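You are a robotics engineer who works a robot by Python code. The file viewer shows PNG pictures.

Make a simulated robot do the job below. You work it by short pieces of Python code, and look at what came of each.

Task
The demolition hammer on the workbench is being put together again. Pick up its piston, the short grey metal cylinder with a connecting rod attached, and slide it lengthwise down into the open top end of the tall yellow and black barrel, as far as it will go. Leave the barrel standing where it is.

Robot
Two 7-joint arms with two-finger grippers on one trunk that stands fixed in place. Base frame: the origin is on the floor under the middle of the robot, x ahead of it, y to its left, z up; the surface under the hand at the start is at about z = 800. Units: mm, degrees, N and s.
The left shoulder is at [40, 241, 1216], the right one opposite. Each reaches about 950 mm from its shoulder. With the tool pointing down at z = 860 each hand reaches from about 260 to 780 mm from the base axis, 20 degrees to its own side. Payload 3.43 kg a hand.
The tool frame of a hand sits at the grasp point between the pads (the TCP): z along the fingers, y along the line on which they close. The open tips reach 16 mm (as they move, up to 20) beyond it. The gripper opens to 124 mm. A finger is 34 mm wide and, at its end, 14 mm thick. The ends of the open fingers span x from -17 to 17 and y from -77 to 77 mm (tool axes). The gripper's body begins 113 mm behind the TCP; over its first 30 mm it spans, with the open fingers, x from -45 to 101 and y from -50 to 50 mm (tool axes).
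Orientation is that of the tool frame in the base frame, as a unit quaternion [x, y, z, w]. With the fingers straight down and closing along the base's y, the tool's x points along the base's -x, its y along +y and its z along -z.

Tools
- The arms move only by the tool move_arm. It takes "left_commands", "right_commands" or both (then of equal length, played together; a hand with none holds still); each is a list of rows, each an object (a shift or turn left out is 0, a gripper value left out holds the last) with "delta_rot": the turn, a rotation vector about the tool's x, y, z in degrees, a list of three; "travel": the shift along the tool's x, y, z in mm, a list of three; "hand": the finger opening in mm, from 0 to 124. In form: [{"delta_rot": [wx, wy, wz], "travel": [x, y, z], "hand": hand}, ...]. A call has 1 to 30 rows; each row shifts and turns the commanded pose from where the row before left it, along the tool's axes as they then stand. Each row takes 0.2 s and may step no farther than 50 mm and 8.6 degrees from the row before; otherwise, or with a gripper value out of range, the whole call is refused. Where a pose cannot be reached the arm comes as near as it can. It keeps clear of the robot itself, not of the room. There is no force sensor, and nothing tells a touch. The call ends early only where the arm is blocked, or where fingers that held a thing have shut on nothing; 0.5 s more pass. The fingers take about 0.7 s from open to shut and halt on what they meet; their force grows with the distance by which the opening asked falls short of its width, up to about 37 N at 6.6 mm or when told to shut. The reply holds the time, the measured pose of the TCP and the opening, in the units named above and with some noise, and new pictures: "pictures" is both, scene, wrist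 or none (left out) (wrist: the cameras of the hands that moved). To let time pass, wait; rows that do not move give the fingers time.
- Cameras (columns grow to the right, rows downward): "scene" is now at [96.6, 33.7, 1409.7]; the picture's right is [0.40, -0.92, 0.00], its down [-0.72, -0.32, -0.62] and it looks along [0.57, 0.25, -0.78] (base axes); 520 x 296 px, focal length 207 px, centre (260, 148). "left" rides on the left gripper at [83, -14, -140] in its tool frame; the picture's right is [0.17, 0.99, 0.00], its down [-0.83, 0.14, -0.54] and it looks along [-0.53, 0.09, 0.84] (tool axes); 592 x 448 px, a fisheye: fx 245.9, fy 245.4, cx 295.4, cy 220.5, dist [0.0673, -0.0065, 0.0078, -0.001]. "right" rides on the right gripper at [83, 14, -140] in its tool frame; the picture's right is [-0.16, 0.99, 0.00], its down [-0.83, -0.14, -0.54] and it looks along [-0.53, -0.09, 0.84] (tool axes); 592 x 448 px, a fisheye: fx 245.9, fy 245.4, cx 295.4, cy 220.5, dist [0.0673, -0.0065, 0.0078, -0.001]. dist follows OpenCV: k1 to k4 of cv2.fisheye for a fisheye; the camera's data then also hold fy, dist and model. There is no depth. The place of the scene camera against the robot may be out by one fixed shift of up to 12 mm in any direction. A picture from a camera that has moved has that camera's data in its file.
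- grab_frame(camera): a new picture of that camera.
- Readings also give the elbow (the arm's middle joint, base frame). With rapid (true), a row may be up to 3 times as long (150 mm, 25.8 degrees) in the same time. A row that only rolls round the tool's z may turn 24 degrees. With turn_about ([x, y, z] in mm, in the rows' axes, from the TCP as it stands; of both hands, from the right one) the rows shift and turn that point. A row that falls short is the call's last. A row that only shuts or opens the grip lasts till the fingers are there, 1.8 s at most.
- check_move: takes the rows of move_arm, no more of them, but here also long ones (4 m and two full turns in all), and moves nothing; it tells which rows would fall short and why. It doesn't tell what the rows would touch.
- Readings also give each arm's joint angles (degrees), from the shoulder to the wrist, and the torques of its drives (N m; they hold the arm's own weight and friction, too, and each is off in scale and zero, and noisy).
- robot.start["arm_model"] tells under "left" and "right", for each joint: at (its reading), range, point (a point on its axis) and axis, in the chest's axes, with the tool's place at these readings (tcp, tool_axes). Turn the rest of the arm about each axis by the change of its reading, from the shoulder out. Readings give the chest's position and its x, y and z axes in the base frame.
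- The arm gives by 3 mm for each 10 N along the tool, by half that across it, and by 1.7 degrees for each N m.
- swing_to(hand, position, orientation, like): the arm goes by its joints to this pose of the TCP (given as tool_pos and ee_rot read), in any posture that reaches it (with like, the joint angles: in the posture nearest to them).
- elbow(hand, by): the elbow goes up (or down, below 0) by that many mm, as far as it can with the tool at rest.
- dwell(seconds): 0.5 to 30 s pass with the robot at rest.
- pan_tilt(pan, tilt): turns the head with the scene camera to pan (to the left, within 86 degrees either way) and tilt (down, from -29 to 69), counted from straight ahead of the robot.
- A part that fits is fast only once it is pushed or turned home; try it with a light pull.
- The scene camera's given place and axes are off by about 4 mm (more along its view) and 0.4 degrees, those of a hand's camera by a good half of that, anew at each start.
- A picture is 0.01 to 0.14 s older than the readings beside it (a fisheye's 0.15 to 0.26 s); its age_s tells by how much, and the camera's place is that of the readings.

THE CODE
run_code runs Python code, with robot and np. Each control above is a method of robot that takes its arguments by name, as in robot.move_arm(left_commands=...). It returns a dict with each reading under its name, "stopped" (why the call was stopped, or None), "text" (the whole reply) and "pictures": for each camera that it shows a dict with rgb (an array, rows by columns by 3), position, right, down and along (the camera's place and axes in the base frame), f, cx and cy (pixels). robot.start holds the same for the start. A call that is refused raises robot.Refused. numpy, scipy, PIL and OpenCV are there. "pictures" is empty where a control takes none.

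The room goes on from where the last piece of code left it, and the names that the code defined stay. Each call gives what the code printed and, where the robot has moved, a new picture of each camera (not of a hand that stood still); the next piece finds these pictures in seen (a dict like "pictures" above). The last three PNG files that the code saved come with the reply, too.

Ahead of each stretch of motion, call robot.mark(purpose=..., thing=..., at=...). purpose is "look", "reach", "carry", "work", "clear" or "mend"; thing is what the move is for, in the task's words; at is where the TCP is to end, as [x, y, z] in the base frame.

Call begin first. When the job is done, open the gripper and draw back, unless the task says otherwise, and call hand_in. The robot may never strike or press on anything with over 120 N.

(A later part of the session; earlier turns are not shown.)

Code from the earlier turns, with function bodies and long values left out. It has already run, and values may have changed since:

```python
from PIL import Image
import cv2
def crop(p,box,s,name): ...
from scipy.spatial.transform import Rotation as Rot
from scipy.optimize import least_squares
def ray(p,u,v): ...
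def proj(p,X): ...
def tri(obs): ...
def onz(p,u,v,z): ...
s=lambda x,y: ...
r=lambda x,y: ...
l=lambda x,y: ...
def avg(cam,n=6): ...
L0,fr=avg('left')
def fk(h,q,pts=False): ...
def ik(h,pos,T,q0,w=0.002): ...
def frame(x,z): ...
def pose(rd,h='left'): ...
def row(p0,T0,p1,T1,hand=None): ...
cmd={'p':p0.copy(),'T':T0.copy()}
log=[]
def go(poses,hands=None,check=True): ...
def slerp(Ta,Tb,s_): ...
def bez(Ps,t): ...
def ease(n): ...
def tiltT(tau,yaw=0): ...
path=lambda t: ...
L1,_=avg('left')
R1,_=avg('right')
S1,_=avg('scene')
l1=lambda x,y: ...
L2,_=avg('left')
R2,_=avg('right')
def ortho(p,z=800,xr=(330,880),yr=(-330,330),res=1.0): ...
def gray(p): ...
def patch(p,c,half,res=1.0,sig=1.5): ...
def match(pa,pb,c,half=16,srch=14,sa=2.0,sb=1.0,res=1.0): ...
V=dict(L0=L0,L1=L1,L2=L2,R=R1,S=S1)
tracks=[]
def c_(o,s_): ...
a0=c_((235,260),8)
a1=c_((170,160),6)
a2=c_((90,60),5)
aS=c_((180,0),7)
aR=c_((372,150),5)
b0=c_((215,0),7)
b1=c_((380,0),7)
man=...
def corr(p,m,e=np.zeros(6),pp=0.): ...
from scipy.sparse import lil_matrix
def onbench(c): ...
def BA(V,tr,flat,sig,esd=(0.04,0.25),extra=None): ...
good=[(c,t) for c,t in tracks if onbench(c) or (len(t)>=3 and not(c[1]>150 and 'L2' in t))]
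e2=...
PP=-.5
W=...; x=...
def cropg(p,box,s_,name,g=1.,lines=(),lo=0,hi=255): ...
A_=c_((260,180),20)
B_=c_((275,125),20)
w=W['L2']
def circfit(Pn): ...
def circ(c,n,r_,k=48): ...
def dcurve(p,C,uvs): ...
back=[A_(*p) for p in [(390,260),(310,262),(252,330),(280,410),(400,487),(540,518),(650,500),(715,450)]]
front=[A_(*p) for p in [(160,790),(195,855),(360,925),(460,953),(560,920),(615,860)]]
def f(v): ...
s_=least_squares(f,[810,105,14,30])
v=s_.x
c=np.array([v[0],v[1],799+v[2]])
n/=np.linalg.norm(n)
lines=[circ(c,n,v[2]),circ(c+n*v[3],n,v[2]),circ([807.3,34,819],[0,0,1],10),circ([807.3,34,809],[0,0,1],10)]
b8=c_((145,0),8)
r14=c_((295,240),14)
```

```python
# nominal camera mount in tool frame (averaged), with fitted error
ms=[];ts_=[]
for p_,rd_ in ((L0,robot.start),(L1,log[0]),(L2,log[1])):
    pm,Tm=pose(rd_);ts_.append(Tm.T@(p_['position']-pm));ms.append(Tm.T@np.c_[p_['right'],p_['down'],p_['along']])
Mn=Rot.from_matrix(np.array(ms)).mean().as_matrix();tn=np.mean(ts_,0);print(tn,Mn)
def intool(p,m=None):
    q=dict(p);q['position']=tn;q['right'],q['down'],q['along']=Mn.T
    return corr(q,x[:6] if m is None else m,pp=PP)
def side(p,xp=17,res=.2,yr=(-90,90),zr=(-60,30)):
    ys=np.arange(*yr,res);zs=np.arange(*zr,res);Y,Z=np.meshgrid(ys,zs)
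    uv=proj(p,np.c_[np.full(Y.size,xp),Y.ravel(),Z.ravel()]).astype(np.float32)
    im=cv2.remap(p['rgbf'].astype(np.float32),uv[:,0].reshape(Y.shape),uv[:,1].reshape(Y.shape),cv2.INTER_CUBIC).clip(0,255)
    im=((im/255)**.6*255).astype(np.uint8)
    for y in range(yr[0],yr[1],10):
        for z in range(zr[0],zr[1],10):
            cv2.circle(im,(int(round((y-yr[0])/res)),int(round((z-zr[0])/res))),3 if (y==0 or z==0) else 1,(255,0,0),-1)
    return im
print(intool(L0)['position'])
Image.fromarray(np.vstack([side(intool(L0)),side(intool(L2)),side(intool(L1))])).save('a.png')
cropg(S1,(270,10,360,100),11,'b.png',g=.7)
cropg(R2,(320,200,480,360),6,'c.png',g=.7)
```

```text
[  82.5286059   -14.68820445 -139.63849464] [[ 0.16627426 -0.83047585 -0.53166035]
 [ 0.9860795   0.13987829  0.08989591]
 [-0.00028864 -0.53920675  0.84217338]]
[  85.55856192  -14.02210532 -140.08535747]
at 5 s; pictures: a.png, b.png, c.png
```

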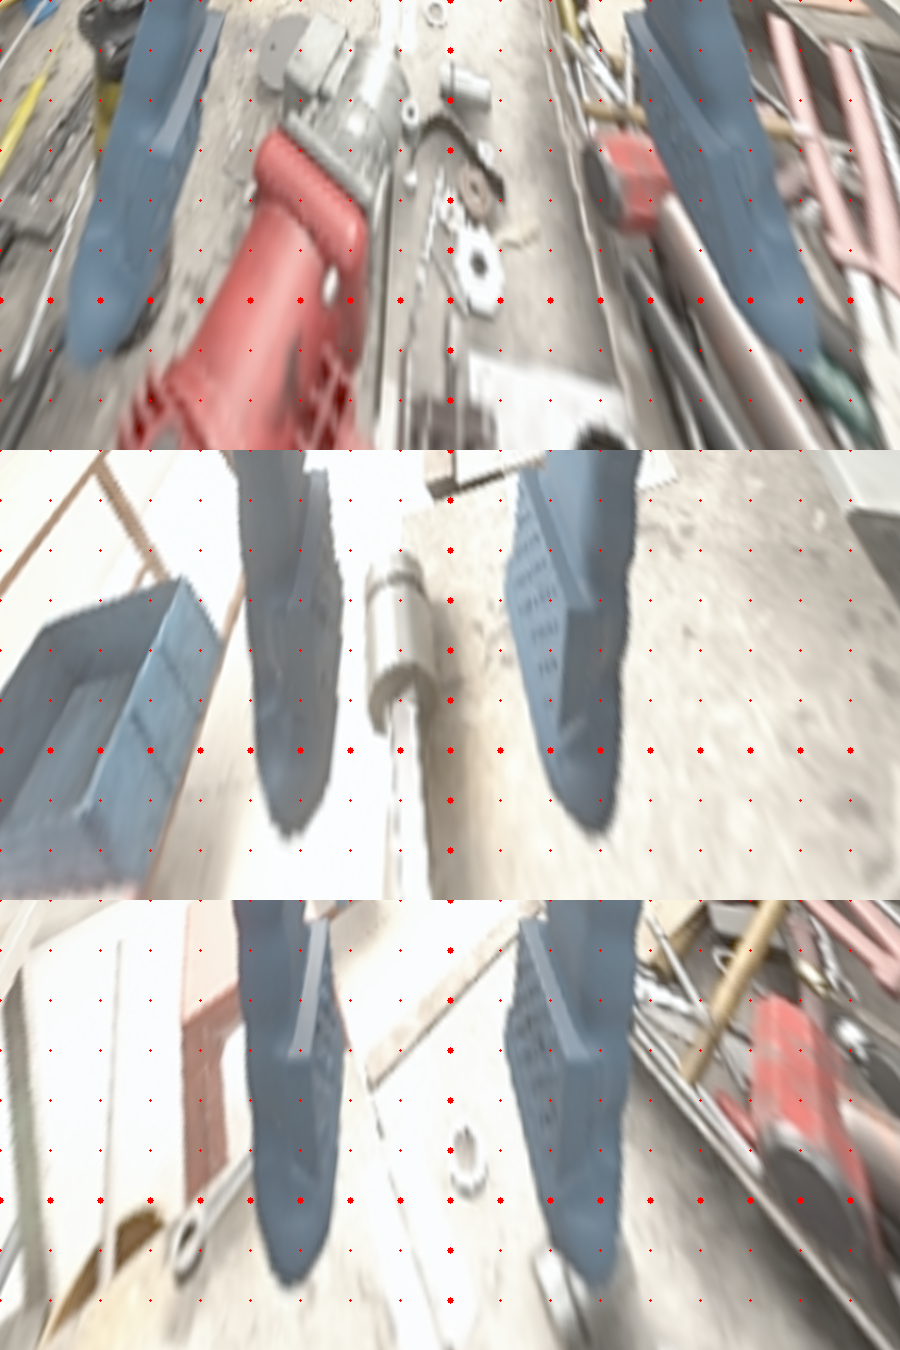

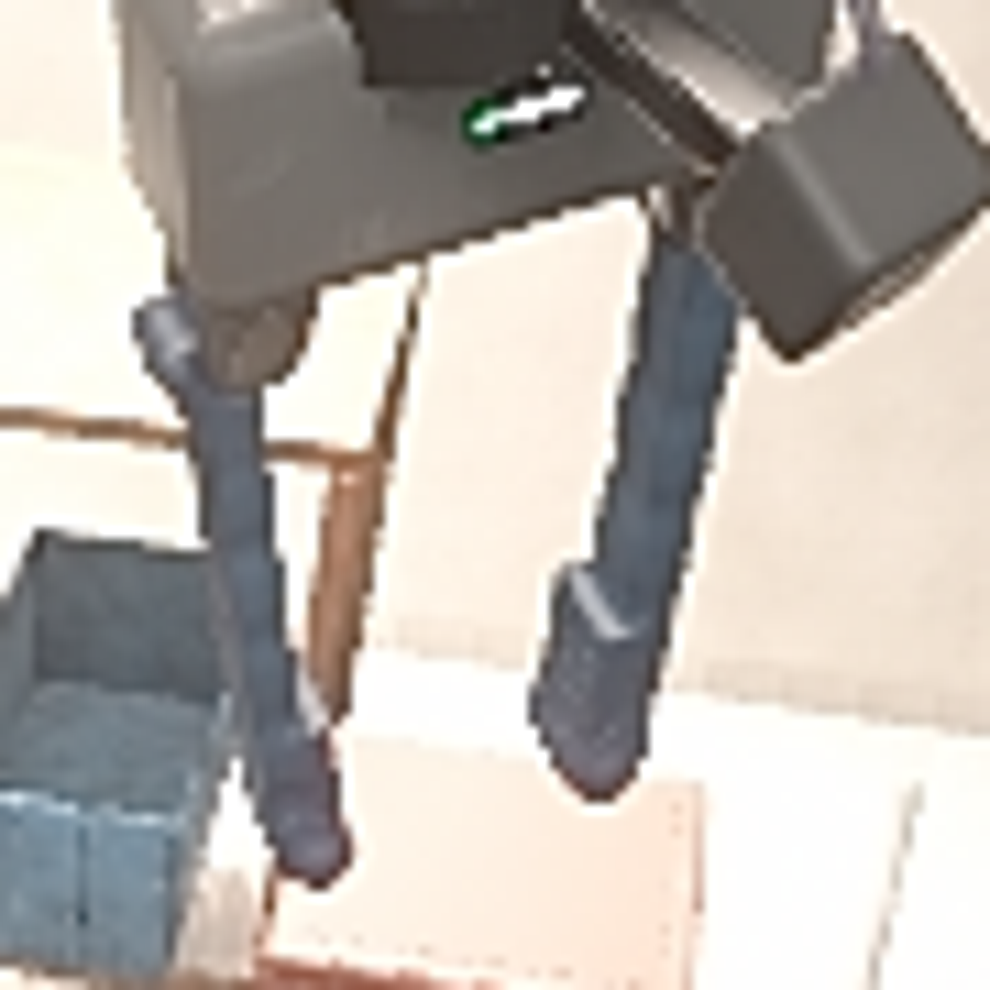

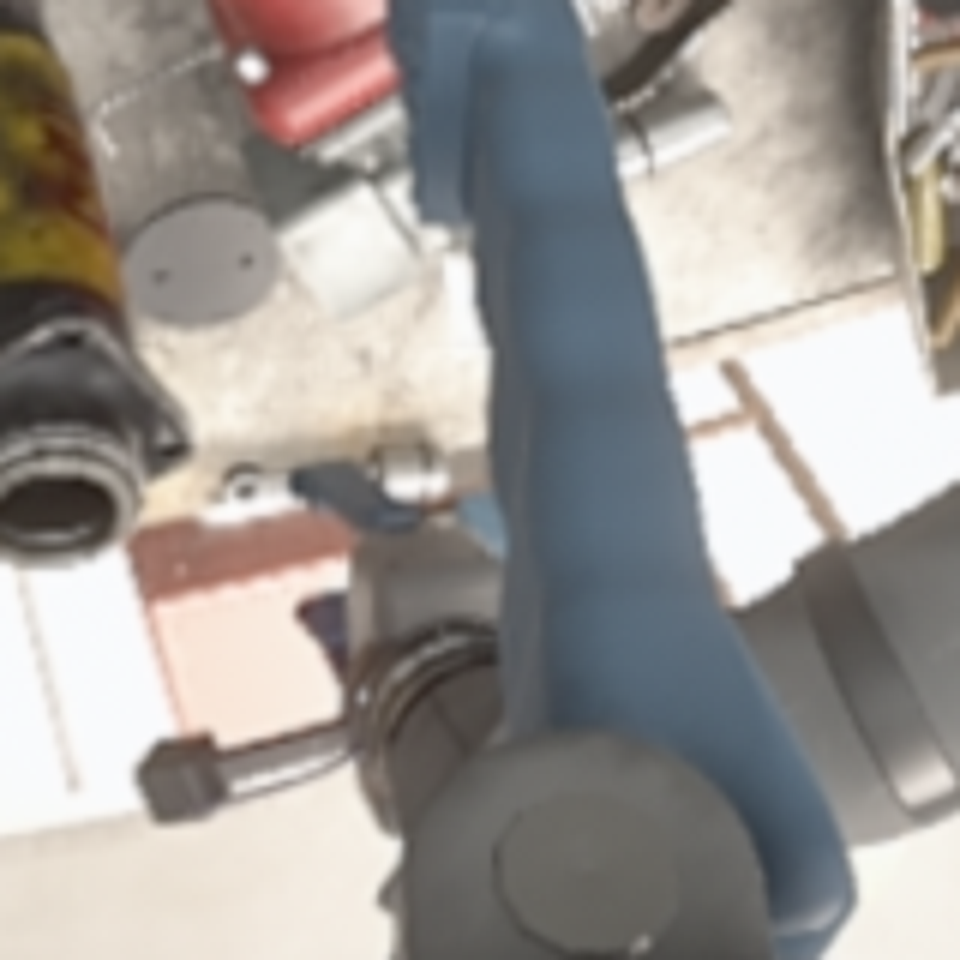

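```python
eye=np.array([807.7,34.4,813.4]);ax=np.array([0.083,0.9965,0]);G=eye+28.5*ax
for tau in (26,27,28,29,30):
    T=tiltT(tau,-4.76);pp=G-9.5*T[:,2]
    c=robot.check_move(left_commands=[row(cmd['p'],cmd['T'],pp,T)])
    print(tau,pp.round(1),ik('left',pp,T,np.array(log[-1]['left_joint angles']))[0].round(0),c['text'][:150])
# insertion poses
BT=np.array([519.3,-73.5,1073.])
qg=ik('left',pp,T,np.array(log[-1]['left_joint angles']))[0]
for az in (-20,-35,-50,-65,-80,-95):
    a=np.radians(az);Ti=frame([0,0,1],[np.cos(a),np.sin(a),0]);q=qg
    for t in np.linspace(0,1,15):
        q,e=ik('left',bez([pp,[700,60,1200],BT+[0,0,100]],t),slerp(T,Ti,t),q)
    q2,e2_=ik('left',BT+[0,0,22],Ti,q)
    print(az,q.round(0),round(e,1),q2.round(0),round(e2_,1))
```

```text
26 [805.9  63.1 821.9] [  74.   -9.  -76.   10. -133.   61.  -88.] every row is in reach
27 [805.8  63.2 821.9] [  73.   -5.  -80.   20. -134.   62.  -82.] every row is in reach
28 [805.6  63.2 821.8] [  73.   -2.  -81.   25. -136.   62.  -79.] every row is in reach
29 [805.5  63.2 821.7] [  73.   -1.  -82.   29. -137.   62.  -76.] every row is in reach
30 [805.3  63.2 821.6] [  72.    1.  -83.   32. -138.   61.  -73.] every row is in reach
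-20 [ 158.  -23. -136.  129. -164.   80.  145.] 31.4 [ 145.  -23. -136.  126. -164.   86.  137.] 50.5
-35 [   6.  -23.  -16.  130. -164.   63.  -56.] 43.3 [  -3.  -23.  -17.  128. -164.   56.  -59.] 23.8
-50 [  29.    9.  -29.  130. -164.   65.  -14.] 6.6 [  18.   10.  -31.  127. -164.   53.  -17.] 0.0
-65 [  41.   25.  -38.  123. -134.   46.  -12.] 0.0 [  33.   28.  -42.  120. -128.   35.  -20.] 0.0
-80 [ 45.  26. -37. 112. -99.  49. -43.] 0.0 [ 36.  25. -38. 109. -94.  48. -57.] 0.0
-95 [ 50.  22. -37.  98. -82.  66. -68.] 0.0 [ 43.  22. -38.  95. -81.  67. -79.] 0.0
at 5 s; pictures: scene
```

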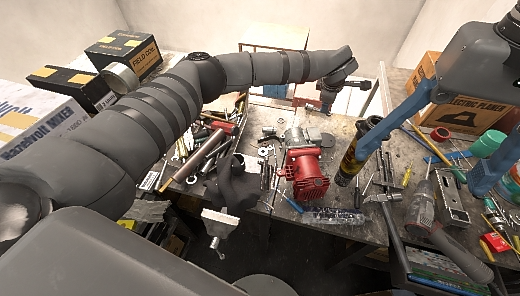

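```python
Tg=tiltT(28,-4.76);pg=G-10*Tg[:,2]
pa,Ta=cmd['p'].copy(),cmd['T'].copy();pb=pg-22*Tg[:,2]
robot.mark(purpose='reach',thing='piston',at=pg.round(1).tolist())
ts=ease(6)
rd=go([(bez([pa,pg-60*Tg[:,2],pb],t),slerp(Ta,Tg,t)) for t in ts],[40,36,32,28,24,24])
L3,_=avg('left');R3,_=avg('right');S3,_=avg('scene')
w3=corr(L3,x[:6],pp=PP)
lines=[circ(c,n,v[2]) for c in [np.array([v[0],v[1],799+v[2]])+k*n for k in (0,v[3])]]+[circ([807.7,34.4,819],[0,0,1],10.3),circ([807.7,34.4,808],[0,0,1],10.3)]
cropg(w3,(220,110,370,290),7,'a.png',lines=lines)
```

```text
max step [18.1  1.2] stopped None t 6.9 pos [795.   63.4 841.5] err [-0.1 -0.6 -0.2] [ 0.19 -0.2  -0.04] open 24.3
 q [74.8, 4.2, -85.7, 39.0, -137.0, 66.6, -71.5] tq [21.12, -1.65, 6.23, 1.24, -0.47, -0.4, 0.13] elbow [396.4, 237.1, 1121.8]
at 7 s; pictures: scene, left, a.png
```

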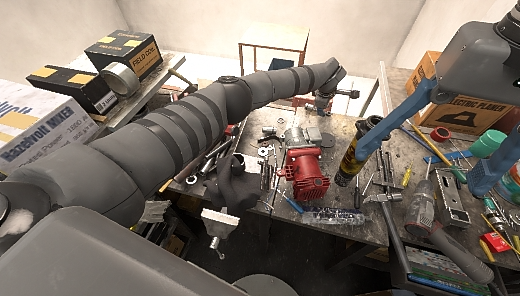

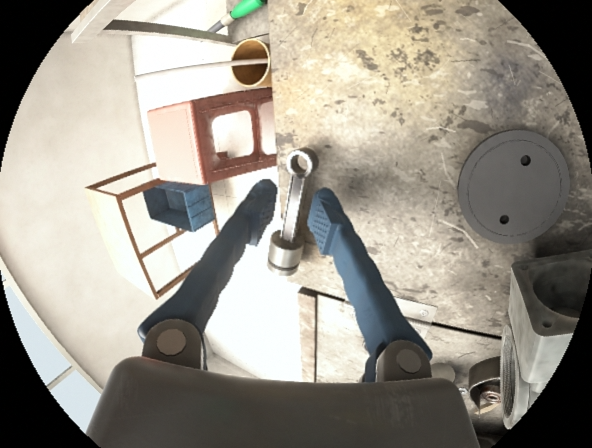

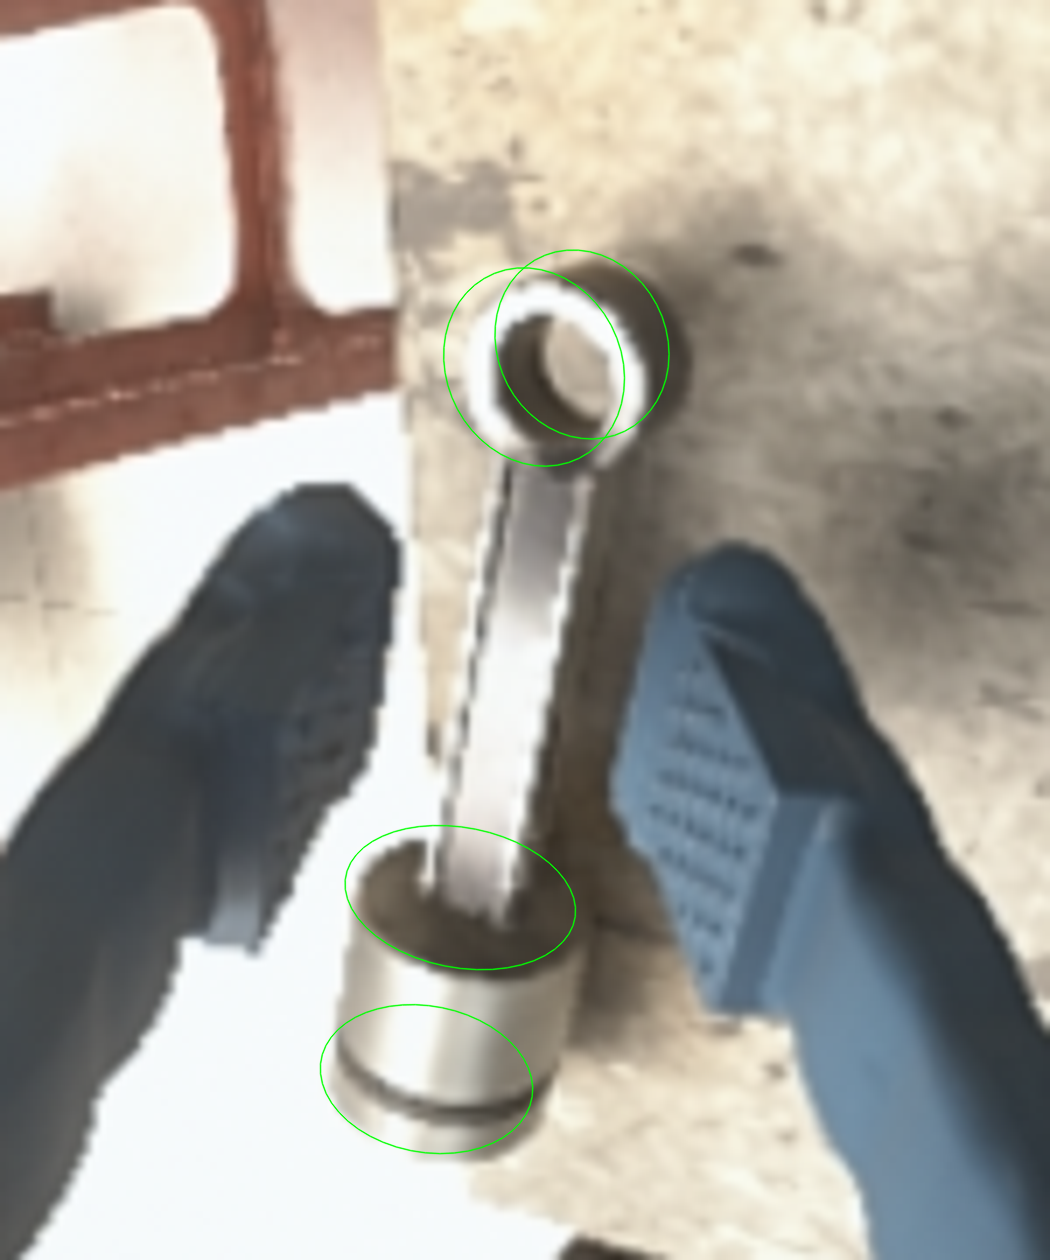

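```python
tr=[dict(t) for c,t in good]+[dict(m) for m in man]
flat=[onbench(c) for c,t in good]+[False]*len(man);sig=[.15]*len(good)+[.4]*len(man)
cnt=0
for t,fl in zip(tr,flat):
    if fl and 'L2' in t:
        c=onz(W['L2'],*t['L2'],798.7);m=match(W['L2'],w3,c,half=20,srch=12,sa=1,sb=1.3,res=.6)
        if m and m[0]>.8: t['L3']=m[2];cnt+=1
for xx in range(610,835,18):
    for yy in range(-130,150,18):
        c=np.array([xx,yy,798.7])
        if (yy>-40 and xx<715) or (yy>10 and xx>785): continue
        m=match(W['L2'],w3,c,half=16,srch=12,sa=1,sb=1.3,res=.6)
        if m and m[0]>.88: tr.append(dict(L2=proj(W['L2'],c)[0],L3=m[2]));flat.append(True);sig.append(.15);cnt+=1
print(cnt)
crop(L3,(80,80,280,305),5,'a.png')
cropg(w3,(270,140,340,210),15,'b.png')
cropg(w3,(245,215,345,285),12,'c.png')
```

```text
71
at 7 s; pictures: a.png, b.png, c.png
```

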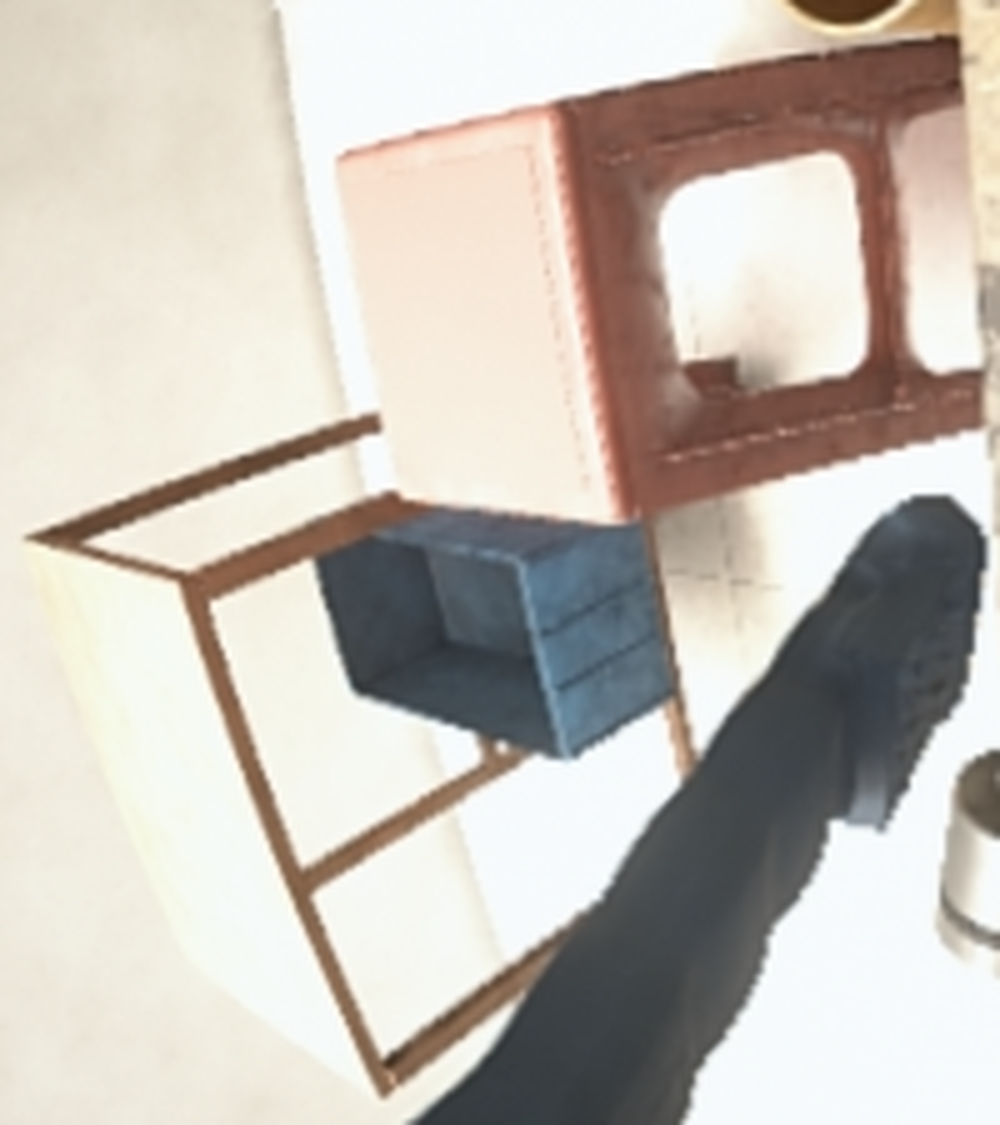

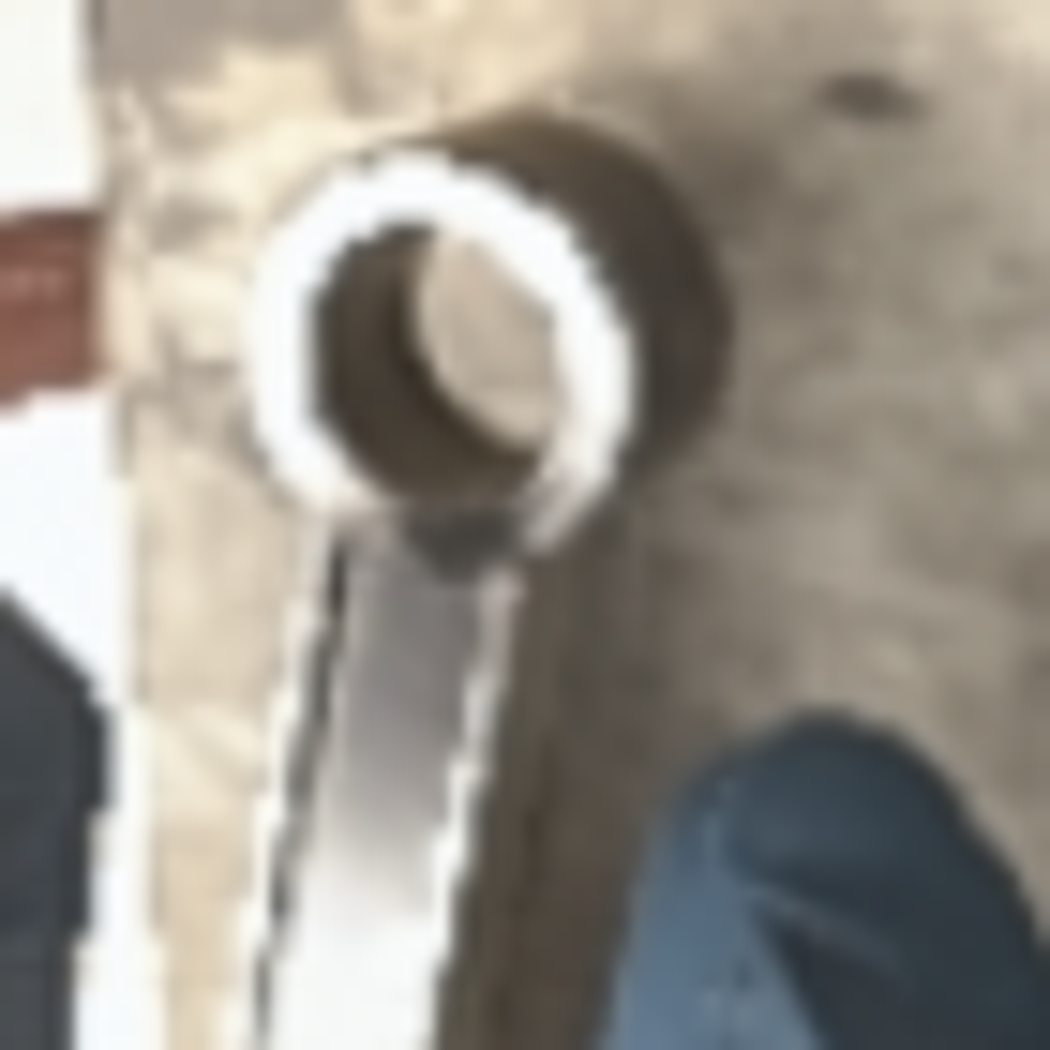

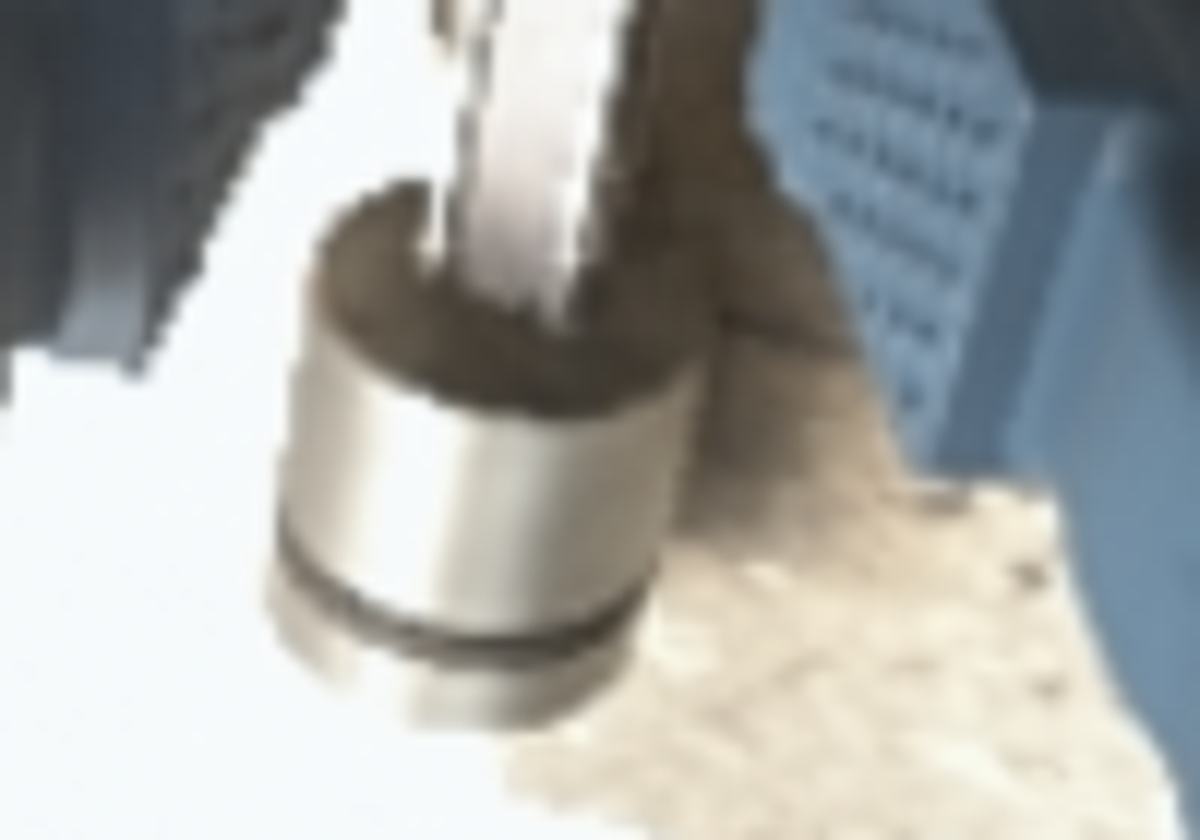

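```python
a3=c_((80,80),5);ng=len(good)
for i,uv in ((0,(565,760)),(1,(521,558)),(2,(352,694)),(4,(384,1100)),(5,(335,157))): tr[ng+i]['L3']=a3(*uv)
# fuse the camera pose with the tool reading taken at the same time
def fuse(p,rd_):
    pm,Tm=pose(rd_);pf,Tf=fk('left',rd_['left_joint angles']);q=dict(p)
    A=Rot.from_matrix(np.array([np.c_[p['right'],p['down'],p['along']],Tm@Mn,Tf@Mn])).mean().as_matrix()
    q['right'],q['down'],q['along']=A.T
    q['position']=(p['position']+pm+A@Mn.T@tn)/2
    return q
pm,Tm=pose(log[2]);print(Tm.T@(L3['position']-pm))
V=dict(L0=fuse(L0,robot.start),L1=fuse(L1,log[0]),L2=fuse(L2,log[1]),L3=fuse(L3,log[2]),R=R1,S=S1)
Vr=dict(L0=L0,L1=L1,L2=L2,L3=L3,R=R1,S=S1)
C3=c_((270,140),15);D3=c_((245,215),12)
obs={'L2':dict(back=back,front=front,
   eo=[B_(*p) for p in [(440,172),(540,255),(595,380),(560,490),(500,550),(280,490),(238,370),(280,230),(370,165)]],
   ei=[B_(*p) for p in [(400,237),(315,290),(303,370),(345,460),(420,505),(500,470),(522,370),(480,270)]],
   el=[B_(*p) for p in [(690,350),(640,215),(520,157)]],eli=[B_(*p) for p in [(435,250),(408,330),(440,420),(495,460)]]),
 'L3':dict(back=[D3(*p) for p in [(420,182),(350,207),(313,275),(345,350),(440,400),(560,420),(660,390),(718,320)]],
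   front=[D3(*p) for p in [(265,595),(290,660),(345,695),(420,725),(510,730),(590,695),(640,645)]],
   eo=[C3(*p) for p in [(420,150),(520,190),(600,280),(635,380),(610,490),(545,555),(460,578),(300,510),(245,380),(260,260),(330,180)]],
   ei=[C3(*p) for p in [(410,220),(340,255),(310,340),(335,450),(400,505),(480,515),(540,470),(560,380),(520,275)]],
   el=[C3(*p) for p in [(530,108),(640,155),(710,250),(733,330),(700,440)]],eli=[C3(*p) for p in [(435,235),(415,310),(455,405),(535,452)]])}
def model(v):
    E=v[:3];Rm=Rot.from_euler('ZXY',v[3:6],degrees=True).as_matrix();n=Rm[:,1];u=Rm[:,2]
    r_,l1_,l2_,ro,ri,h=v[6:]
    return dict(back=circ(E+n*l1_,n,r_),front=circ(E+n*(l1_+l2_),n,r_),eo=circ(E+u*h,u,ro),ei=circ(E+u*h,u,ri),el=circ(E-u*h,u,ro),eli=circ(E-u*h,u,ri))
for VV in (Vr,V):
    x,W,X=BA(VV,tr,flat,sig,esd=(.1,.35))
    f=lambda v:np.concatenate([dcurve(W[k],model(v)[nm],uv) for k in obs for nm,uv in obs[k].items()])
    s_=least_squares(f,[807,34,813,-5,0,0,14.4,70,31,10.3,6.8,5.5]);vv=s_.x;print(vv.round(2),s_.fun.std())
    # in the tool frame, through the camera itself
    it=intool(L3);A1=np.c_[it['right'],it['down'],it['along']];w=W['L3'];A2=np.c_[w['right'],w['down'],w['along']]
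    tot=lambda Xw:(A1@A2.T@(Xw-w['position']))+it['position']
    n=Rot.from_euler('ZXY',vv[3:6],degrees=True).as_matrix()[:,1]
    print('tool: eye',tot(vv[:3]).round(2),'G',tot(vv[:3]+28.5*n).round(2),'head',tot(vv[:3]+vv[7]*n).round(2),it['position'])
    for nm,(ul,ur) in dict(padback=(D3(145,377),D3(925,478)),pivot=(np.array([171,341.]),np.array([408.5,360.5]))).items():
        o,d1=ray(it,*ul);o,d2=ray(it,*ur);print(nm,[(o+d*(-12.25-o[0] if nm=='padback' else 19-o[0])/d[0]).round(2) for d in (d1,d2)])
Image.fromarray(side(intool(L3),15,.1,(-50,50),(-70,40))).save('a.png')
```

```text
[  82.04535168  -13.18197468 -138.70719452]
cost 267.153009883711 541 bench 799.2345955069438 1.5137409039092462
L [-0.06 -0.08  0.03  1.13 -2.12 -2.35] [0.07 0.07 0.11 0.78 0.83 1.36]
R [-0.2  -0.12 -0.05 -0.36 -0.27  0.77] [0.11 0.11 0.12 1.13 1.2  1.35]
S [-0.13 -0.38 -0.09  2.88  0.83  3.16] [0.13 0.13 0.14 1.44 1.51 1.58]
L0 [-0.08 -0.08 -0.18  0.09  0.3  -0.05] n 64 med res 0.13
L1 [ 0.12  0.15  0.03  0.2  -0.49 -0.01] n 100 med res 0.06
L2 [-0.09 -0.1   0.32  0.59  0.43  0.07] n 94 med res 0.03
L3 [ 0.04  0.01 -0.17 -0.85 -0.3  -0.08] n 76 med res 0.02
R [-0.05 -0.03 -0.01 -0.01 -0.01  0.02] n 46 med res 0.1
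S [-0.01 -0.02 -0.01  0.01  0.    0.01] n 53 med res 0.08
[805.65  34.73 814.43  -4.9    0.13   0.59  14.51  69.72  30.88  10.32   6.9    5.7 ] 0.2794992287385704
tool: eye [28.09  0.57 28.89] G [-0.41  0.5  28.94] head [-41.63   0.4   29.02] [  85.72448584  -14.07672469 -140.4750874 ]
padback [array([-12.25, -21.89, -21.81]), array([-12.25,  19.46, -21.78])]
pivot [array([  19.  ,  -38.69, -108.19]), array([  19.  ,   33.7 , -108.52])]
cost 249.1327770339813 541 bench 799.7631987533655 1.5139972403939683
L [-0.07 -0.1   0.02  1.2  -1.87 -2.24] [0.07 0.07 0.11 0.78 0.83 1.36]
R [-0.22 -0.12 -0.06 -0.13 -0.04  0.94] [0.11 0.11 0.12 1.13 1.2  1.35]
S [-0.11 -0.38 -0.11  2.97  0.72  3.46] [0.13 0.13 0.14 1.44 1.51 1.58]
L0 [-0.09 -0.08 -0.1   0.1   0.29 -0.08] n 64 med res 0.12
L1 [ 0.1   0.13 -0.04  0.14 -0.49  0.04] n 100 med res 0.06
L2 [-0.03 -0.09  0.28  0.27  0.35 -0.2 ] n 94 med res 0.03
L3 [ 0.01  0.01 -0.13 -0.47 -0.21  0.17] n 76 med res 0.02
R [-0.05 -0.03 -0.02 -0.   -0.    0.03] n 46 med res 0.1
S [-0.01 -0.02 -0.01  0.01  0.    0.01] n 53 med res 0.08
[805.76  34.9  814.95  -4.89   0.15   0.57  14.51  69.69  30.86  10.32   6.9    5.7 ] 0.27912756332608396
tool: eye [27.82  0.62 28.77] G [-0.68  0.55 28.82] head [-41.87   0.45  28.88] [  85.46873832  -13.97184598 -140.51507423]
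padback [array([-12.25, -21.8 , -22.22]), array([-12.25,  19.43, -22.18])]
pivot [array([  19.  ,  -38.5 , -108.38]), array([  19.  ,   33.61, -108.69])]
at 7 s; pictures: a.png
```

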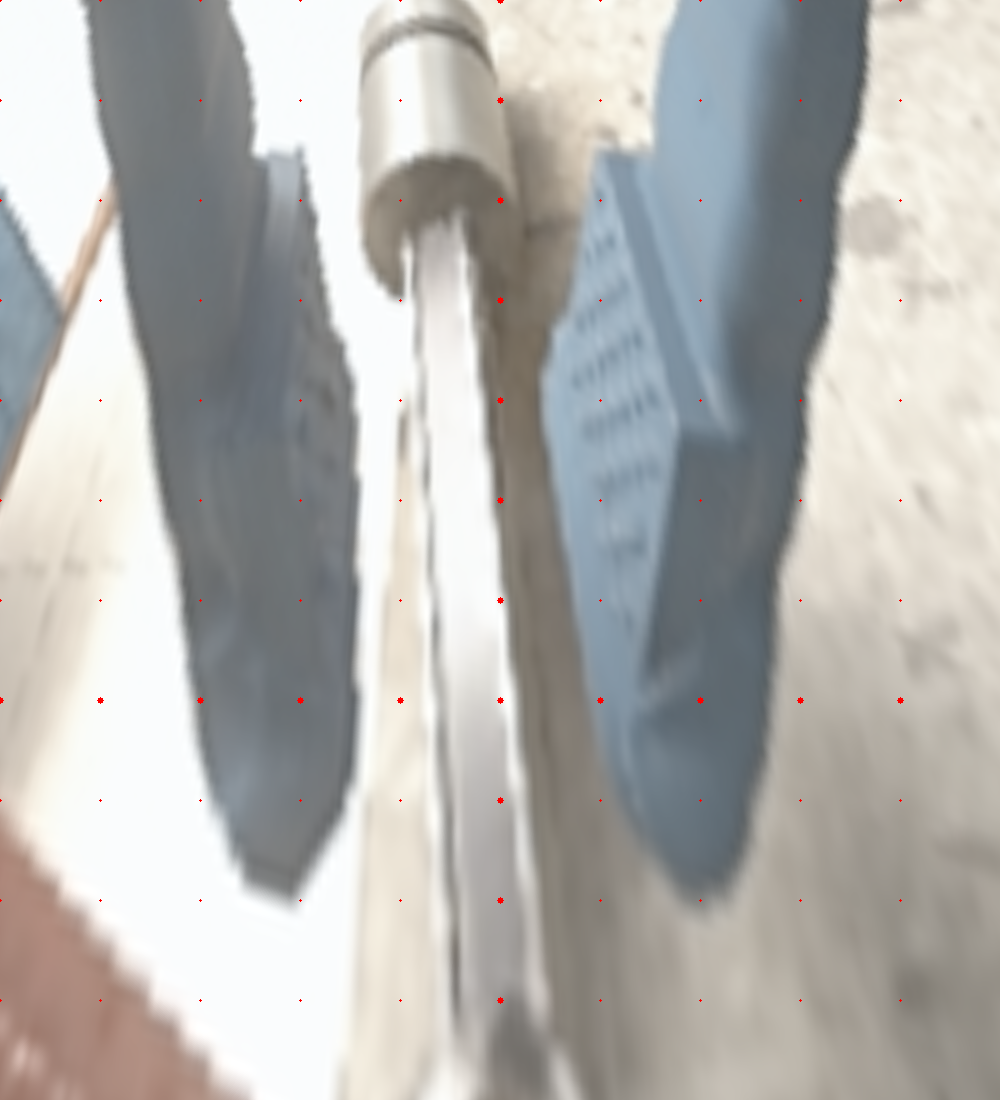

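```python
pa=cmd['p'].copy();pg=pa+Tg@np.array([0,1.2,17.5])
robot.mark(purpose='reach',thing='piston',at=pg.round(1).tolist())
rd=go([(pa+(pg-pa)*t,Tg) for t in (.3,.65,.9,1)],[19]*4)
L4,_=avg('left')
cropg(intool(L4),(220,130,370,310),7,'a.png',g=.8)
Image.fromarray(side(intool(L4),15,.1,(-50,50),(-70,40))).save('b.png')
```

```text
max step [6.1 0. ] stopped None t 8.0 pos [801.3  62.9 826.5] err [-0.9 -0.6  0.9] [0.26 0.05 0.06] open 18.4
 q [73.5, 0.6, -84.6, 31.3, -135.3, 63.5, -74.6] tq [21.55, -1.95, 5.0, 1.42, -0.32, -0.42, 0.06] elbow [392.0, 214.7, 1115.5]
at 8 s; pictures: scene, left, a.png, b.png
```

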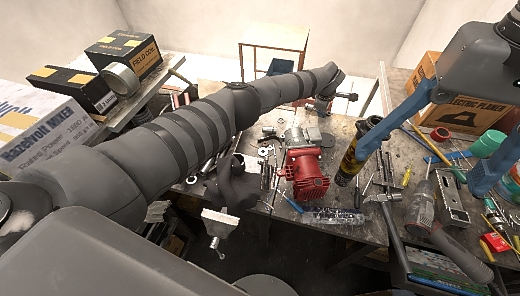

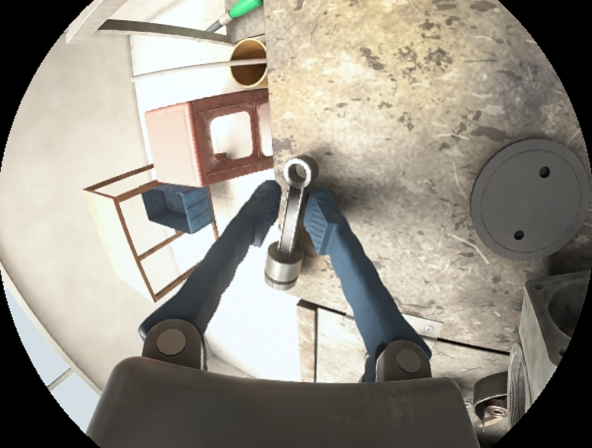

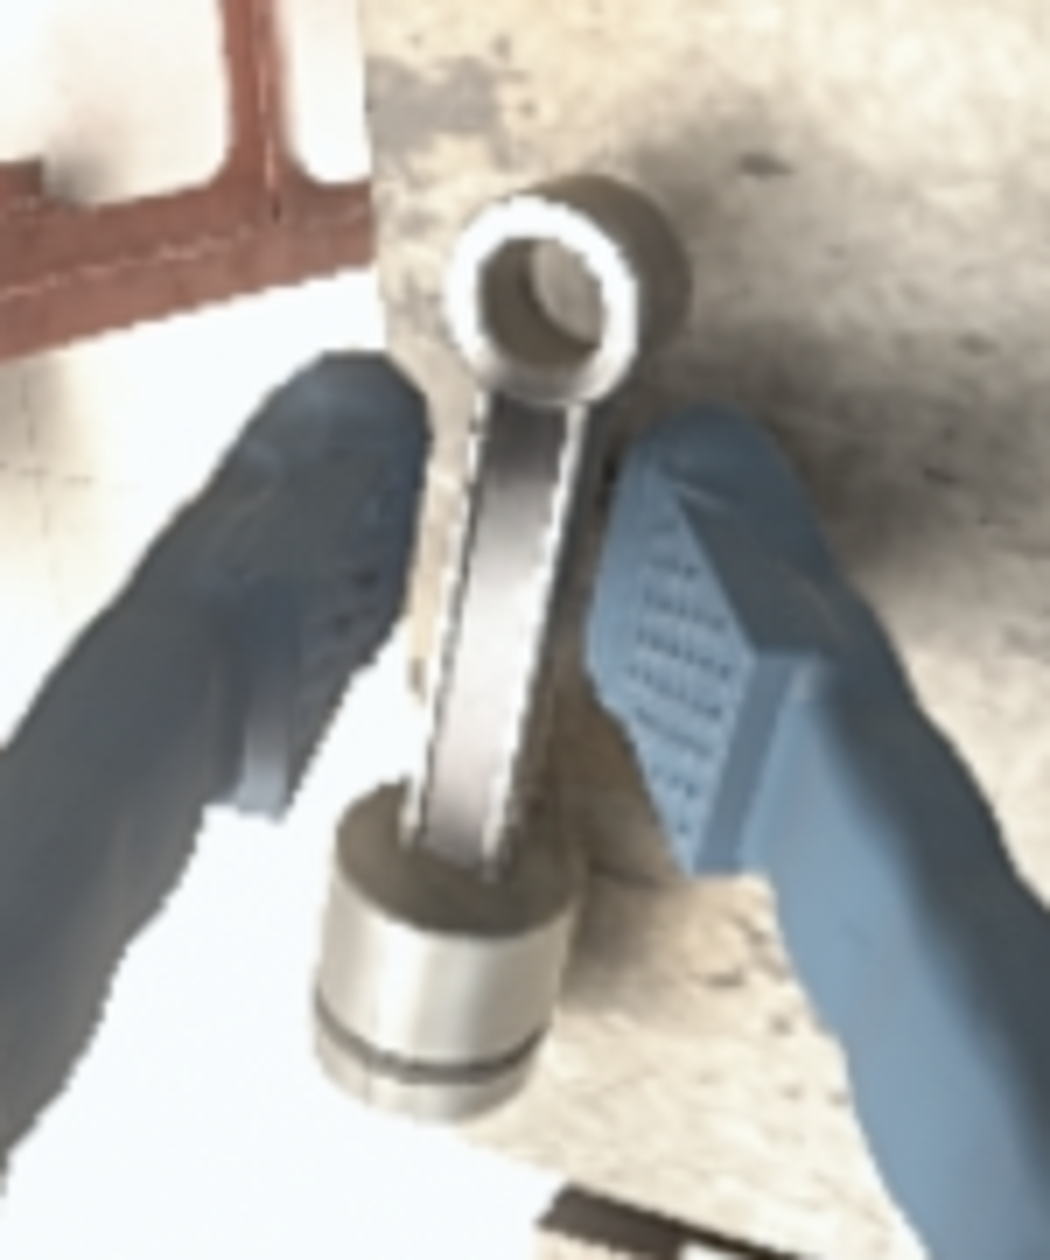

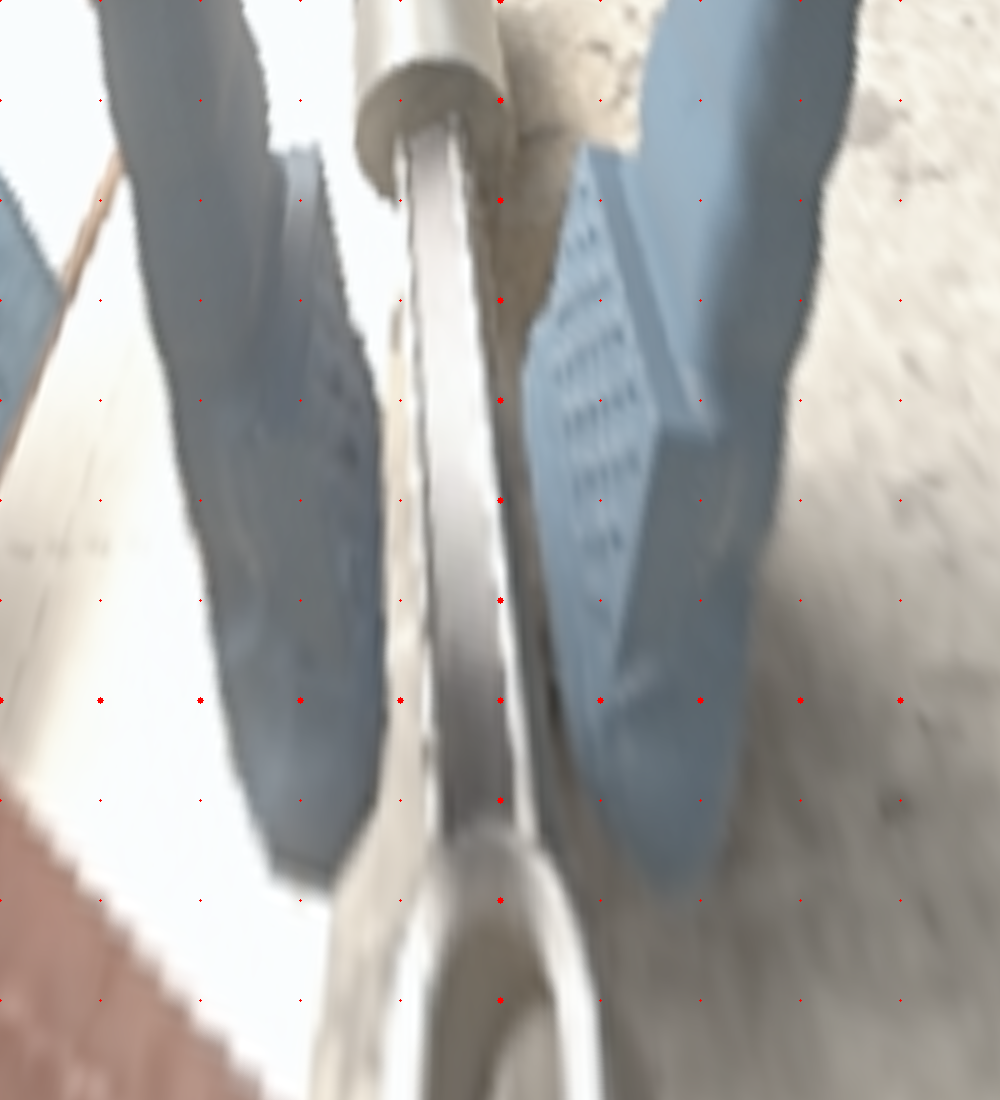

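```python
pa=cmd['p'].copy();pg=pa+Tg@np.array([0,0,3.0])
robot.mark(purpose='reach',thing='piston',at=pg.round(1).tolist())
rd=go([(pa+(pg-pa)*t,Tg) for t in (.55,1)])
L5,_=avg('left')
cropg(intool(L5),(220,130,370,310),7,'a.png',g=.8)
def pnp(pn,ref,cs,init=None,half=16,res=.6,thr=.88):
    w=corr(pn,x[:6],pp=PP) if init is None else init
    for it_ in range(2):
        Xs=[];U=[]
        for c in cs:
            m=match(ref,w,c,half=half,srch=12,sa=1.2,sb=1.2,res=res)
            if m and m[0]>thr: Xs.append(c);U.append(m[2])
        s_=least_squares(lambda e:np.r_[(proj(corr(w,e),np.array(Xs))-np.array(U)).ravel()/.1,e[:3]/.2,e[3:]/1],np.zeros(6),loss='soft_l1')
        w=corr(w,s_.x)
    return w,len(Xs)
cs=[np.array([xx,yy,799.76]) for xx in range(610,835,18) for yy in range(-130,150,18) if not((yy>-40 and xx<715) or (yy>10 and xx>755))]
for p_ in (L4,L5):
    w,k=pnp(p_,W['L3'],cs);A2=np.c_[w['right'],w['down'],w['along']]
    print(k,'G in tool',tot(vv[:3]+28.5*n).round(2))
```

```text
max step [1.7 0. ] stopped None t 8.7 pos [802.   62.7 824.5] err [-1.6 -0.6  1.5] [ 0.09 -0.02 -0.31] open 18.4
 q [73.4, -0.3, -84.3, 29.3, -134.8, 62.8, -75.7] tq [20.61, -0.43, 4.28, 0.82, -0.3, -0.34, 0.05] elbow [391.5, 207.5, 1115.9]
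46 G in tool [-1.29 -0.62 12.24]
45 G in tool [-1.47 -0.21  8.36]
at 9 s; pictures: scene, a.png
```

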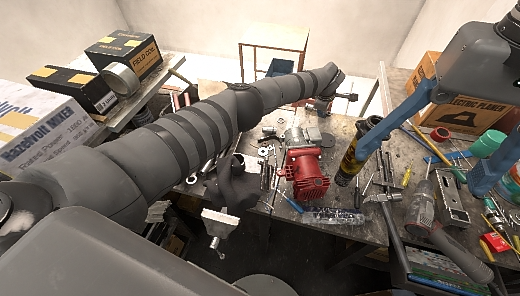

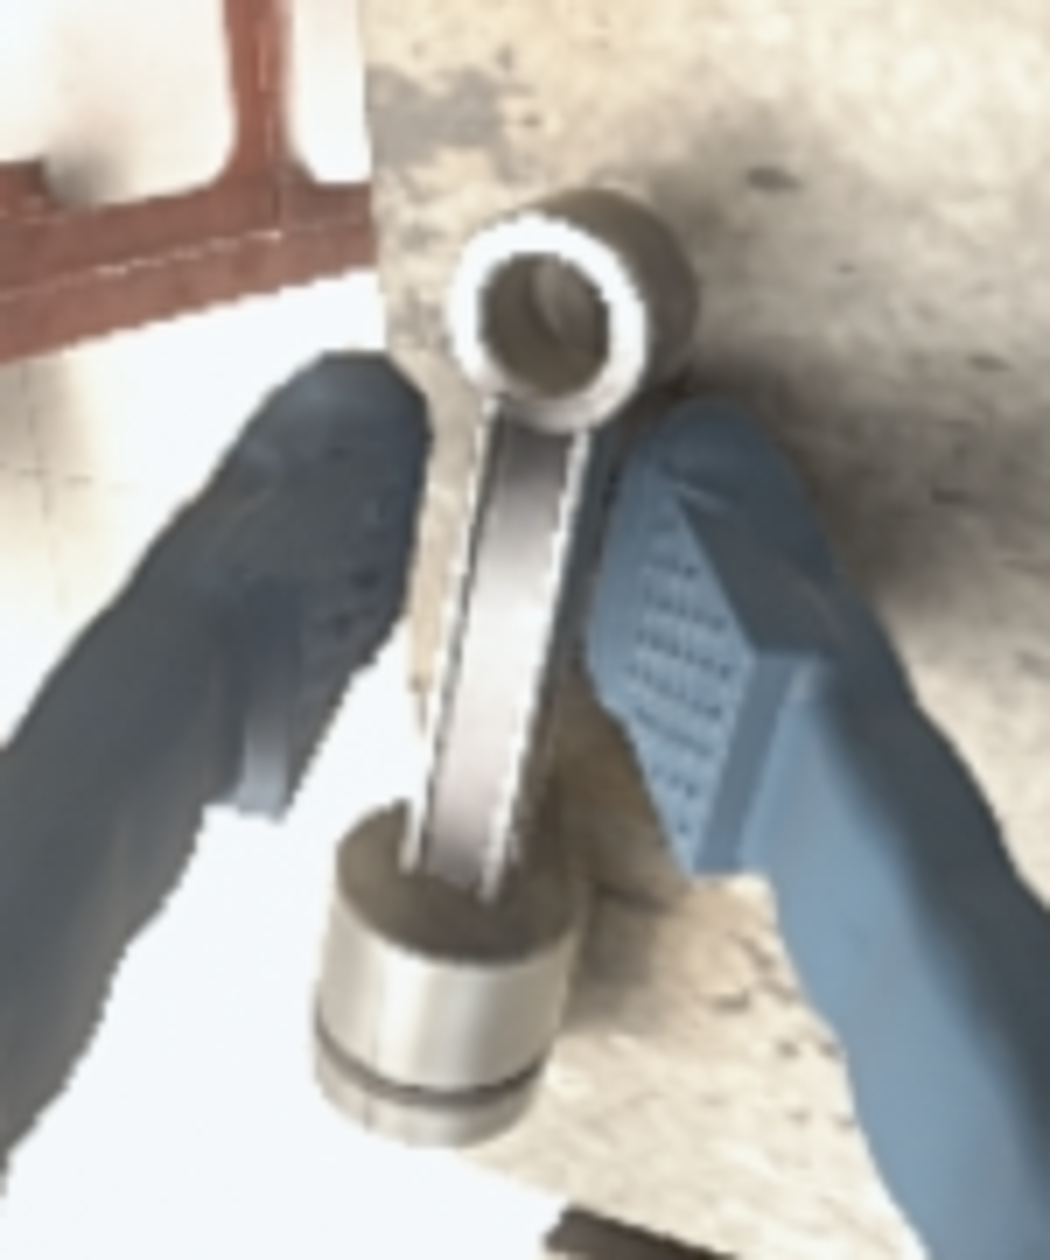

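```python
pa=cmd['p'].copy();pg=pa+Tg@np.array([0,0,1.2])
robot.mark(purpose='reach',thing='piston',at=pg.round(1).tolist())
rd=go([(pg,Tg)]*3,[13,0,0])
L6,_=avg('left')
cropg(intool(L6),(220,130,370,310),7,'a.png',g=.8)
```

```text
max step [1.2 0. ] stopped None t 9.7 pos [803.2  62.7 823.6] err [-1.  -0.6  1.7] [ 0.17 -0.1  -0.29] open 0.0
 q [73.4, -0.7, -84.2, 28.5, -134.6, 62.6, -76.2] tq [19.12, 0.11, 3.83, 0.73, -0.3, -0.23, 0.05] elbow [389.7, 207.8, 1113.3]
at 10 s; pictures: scene, left, a.png
```

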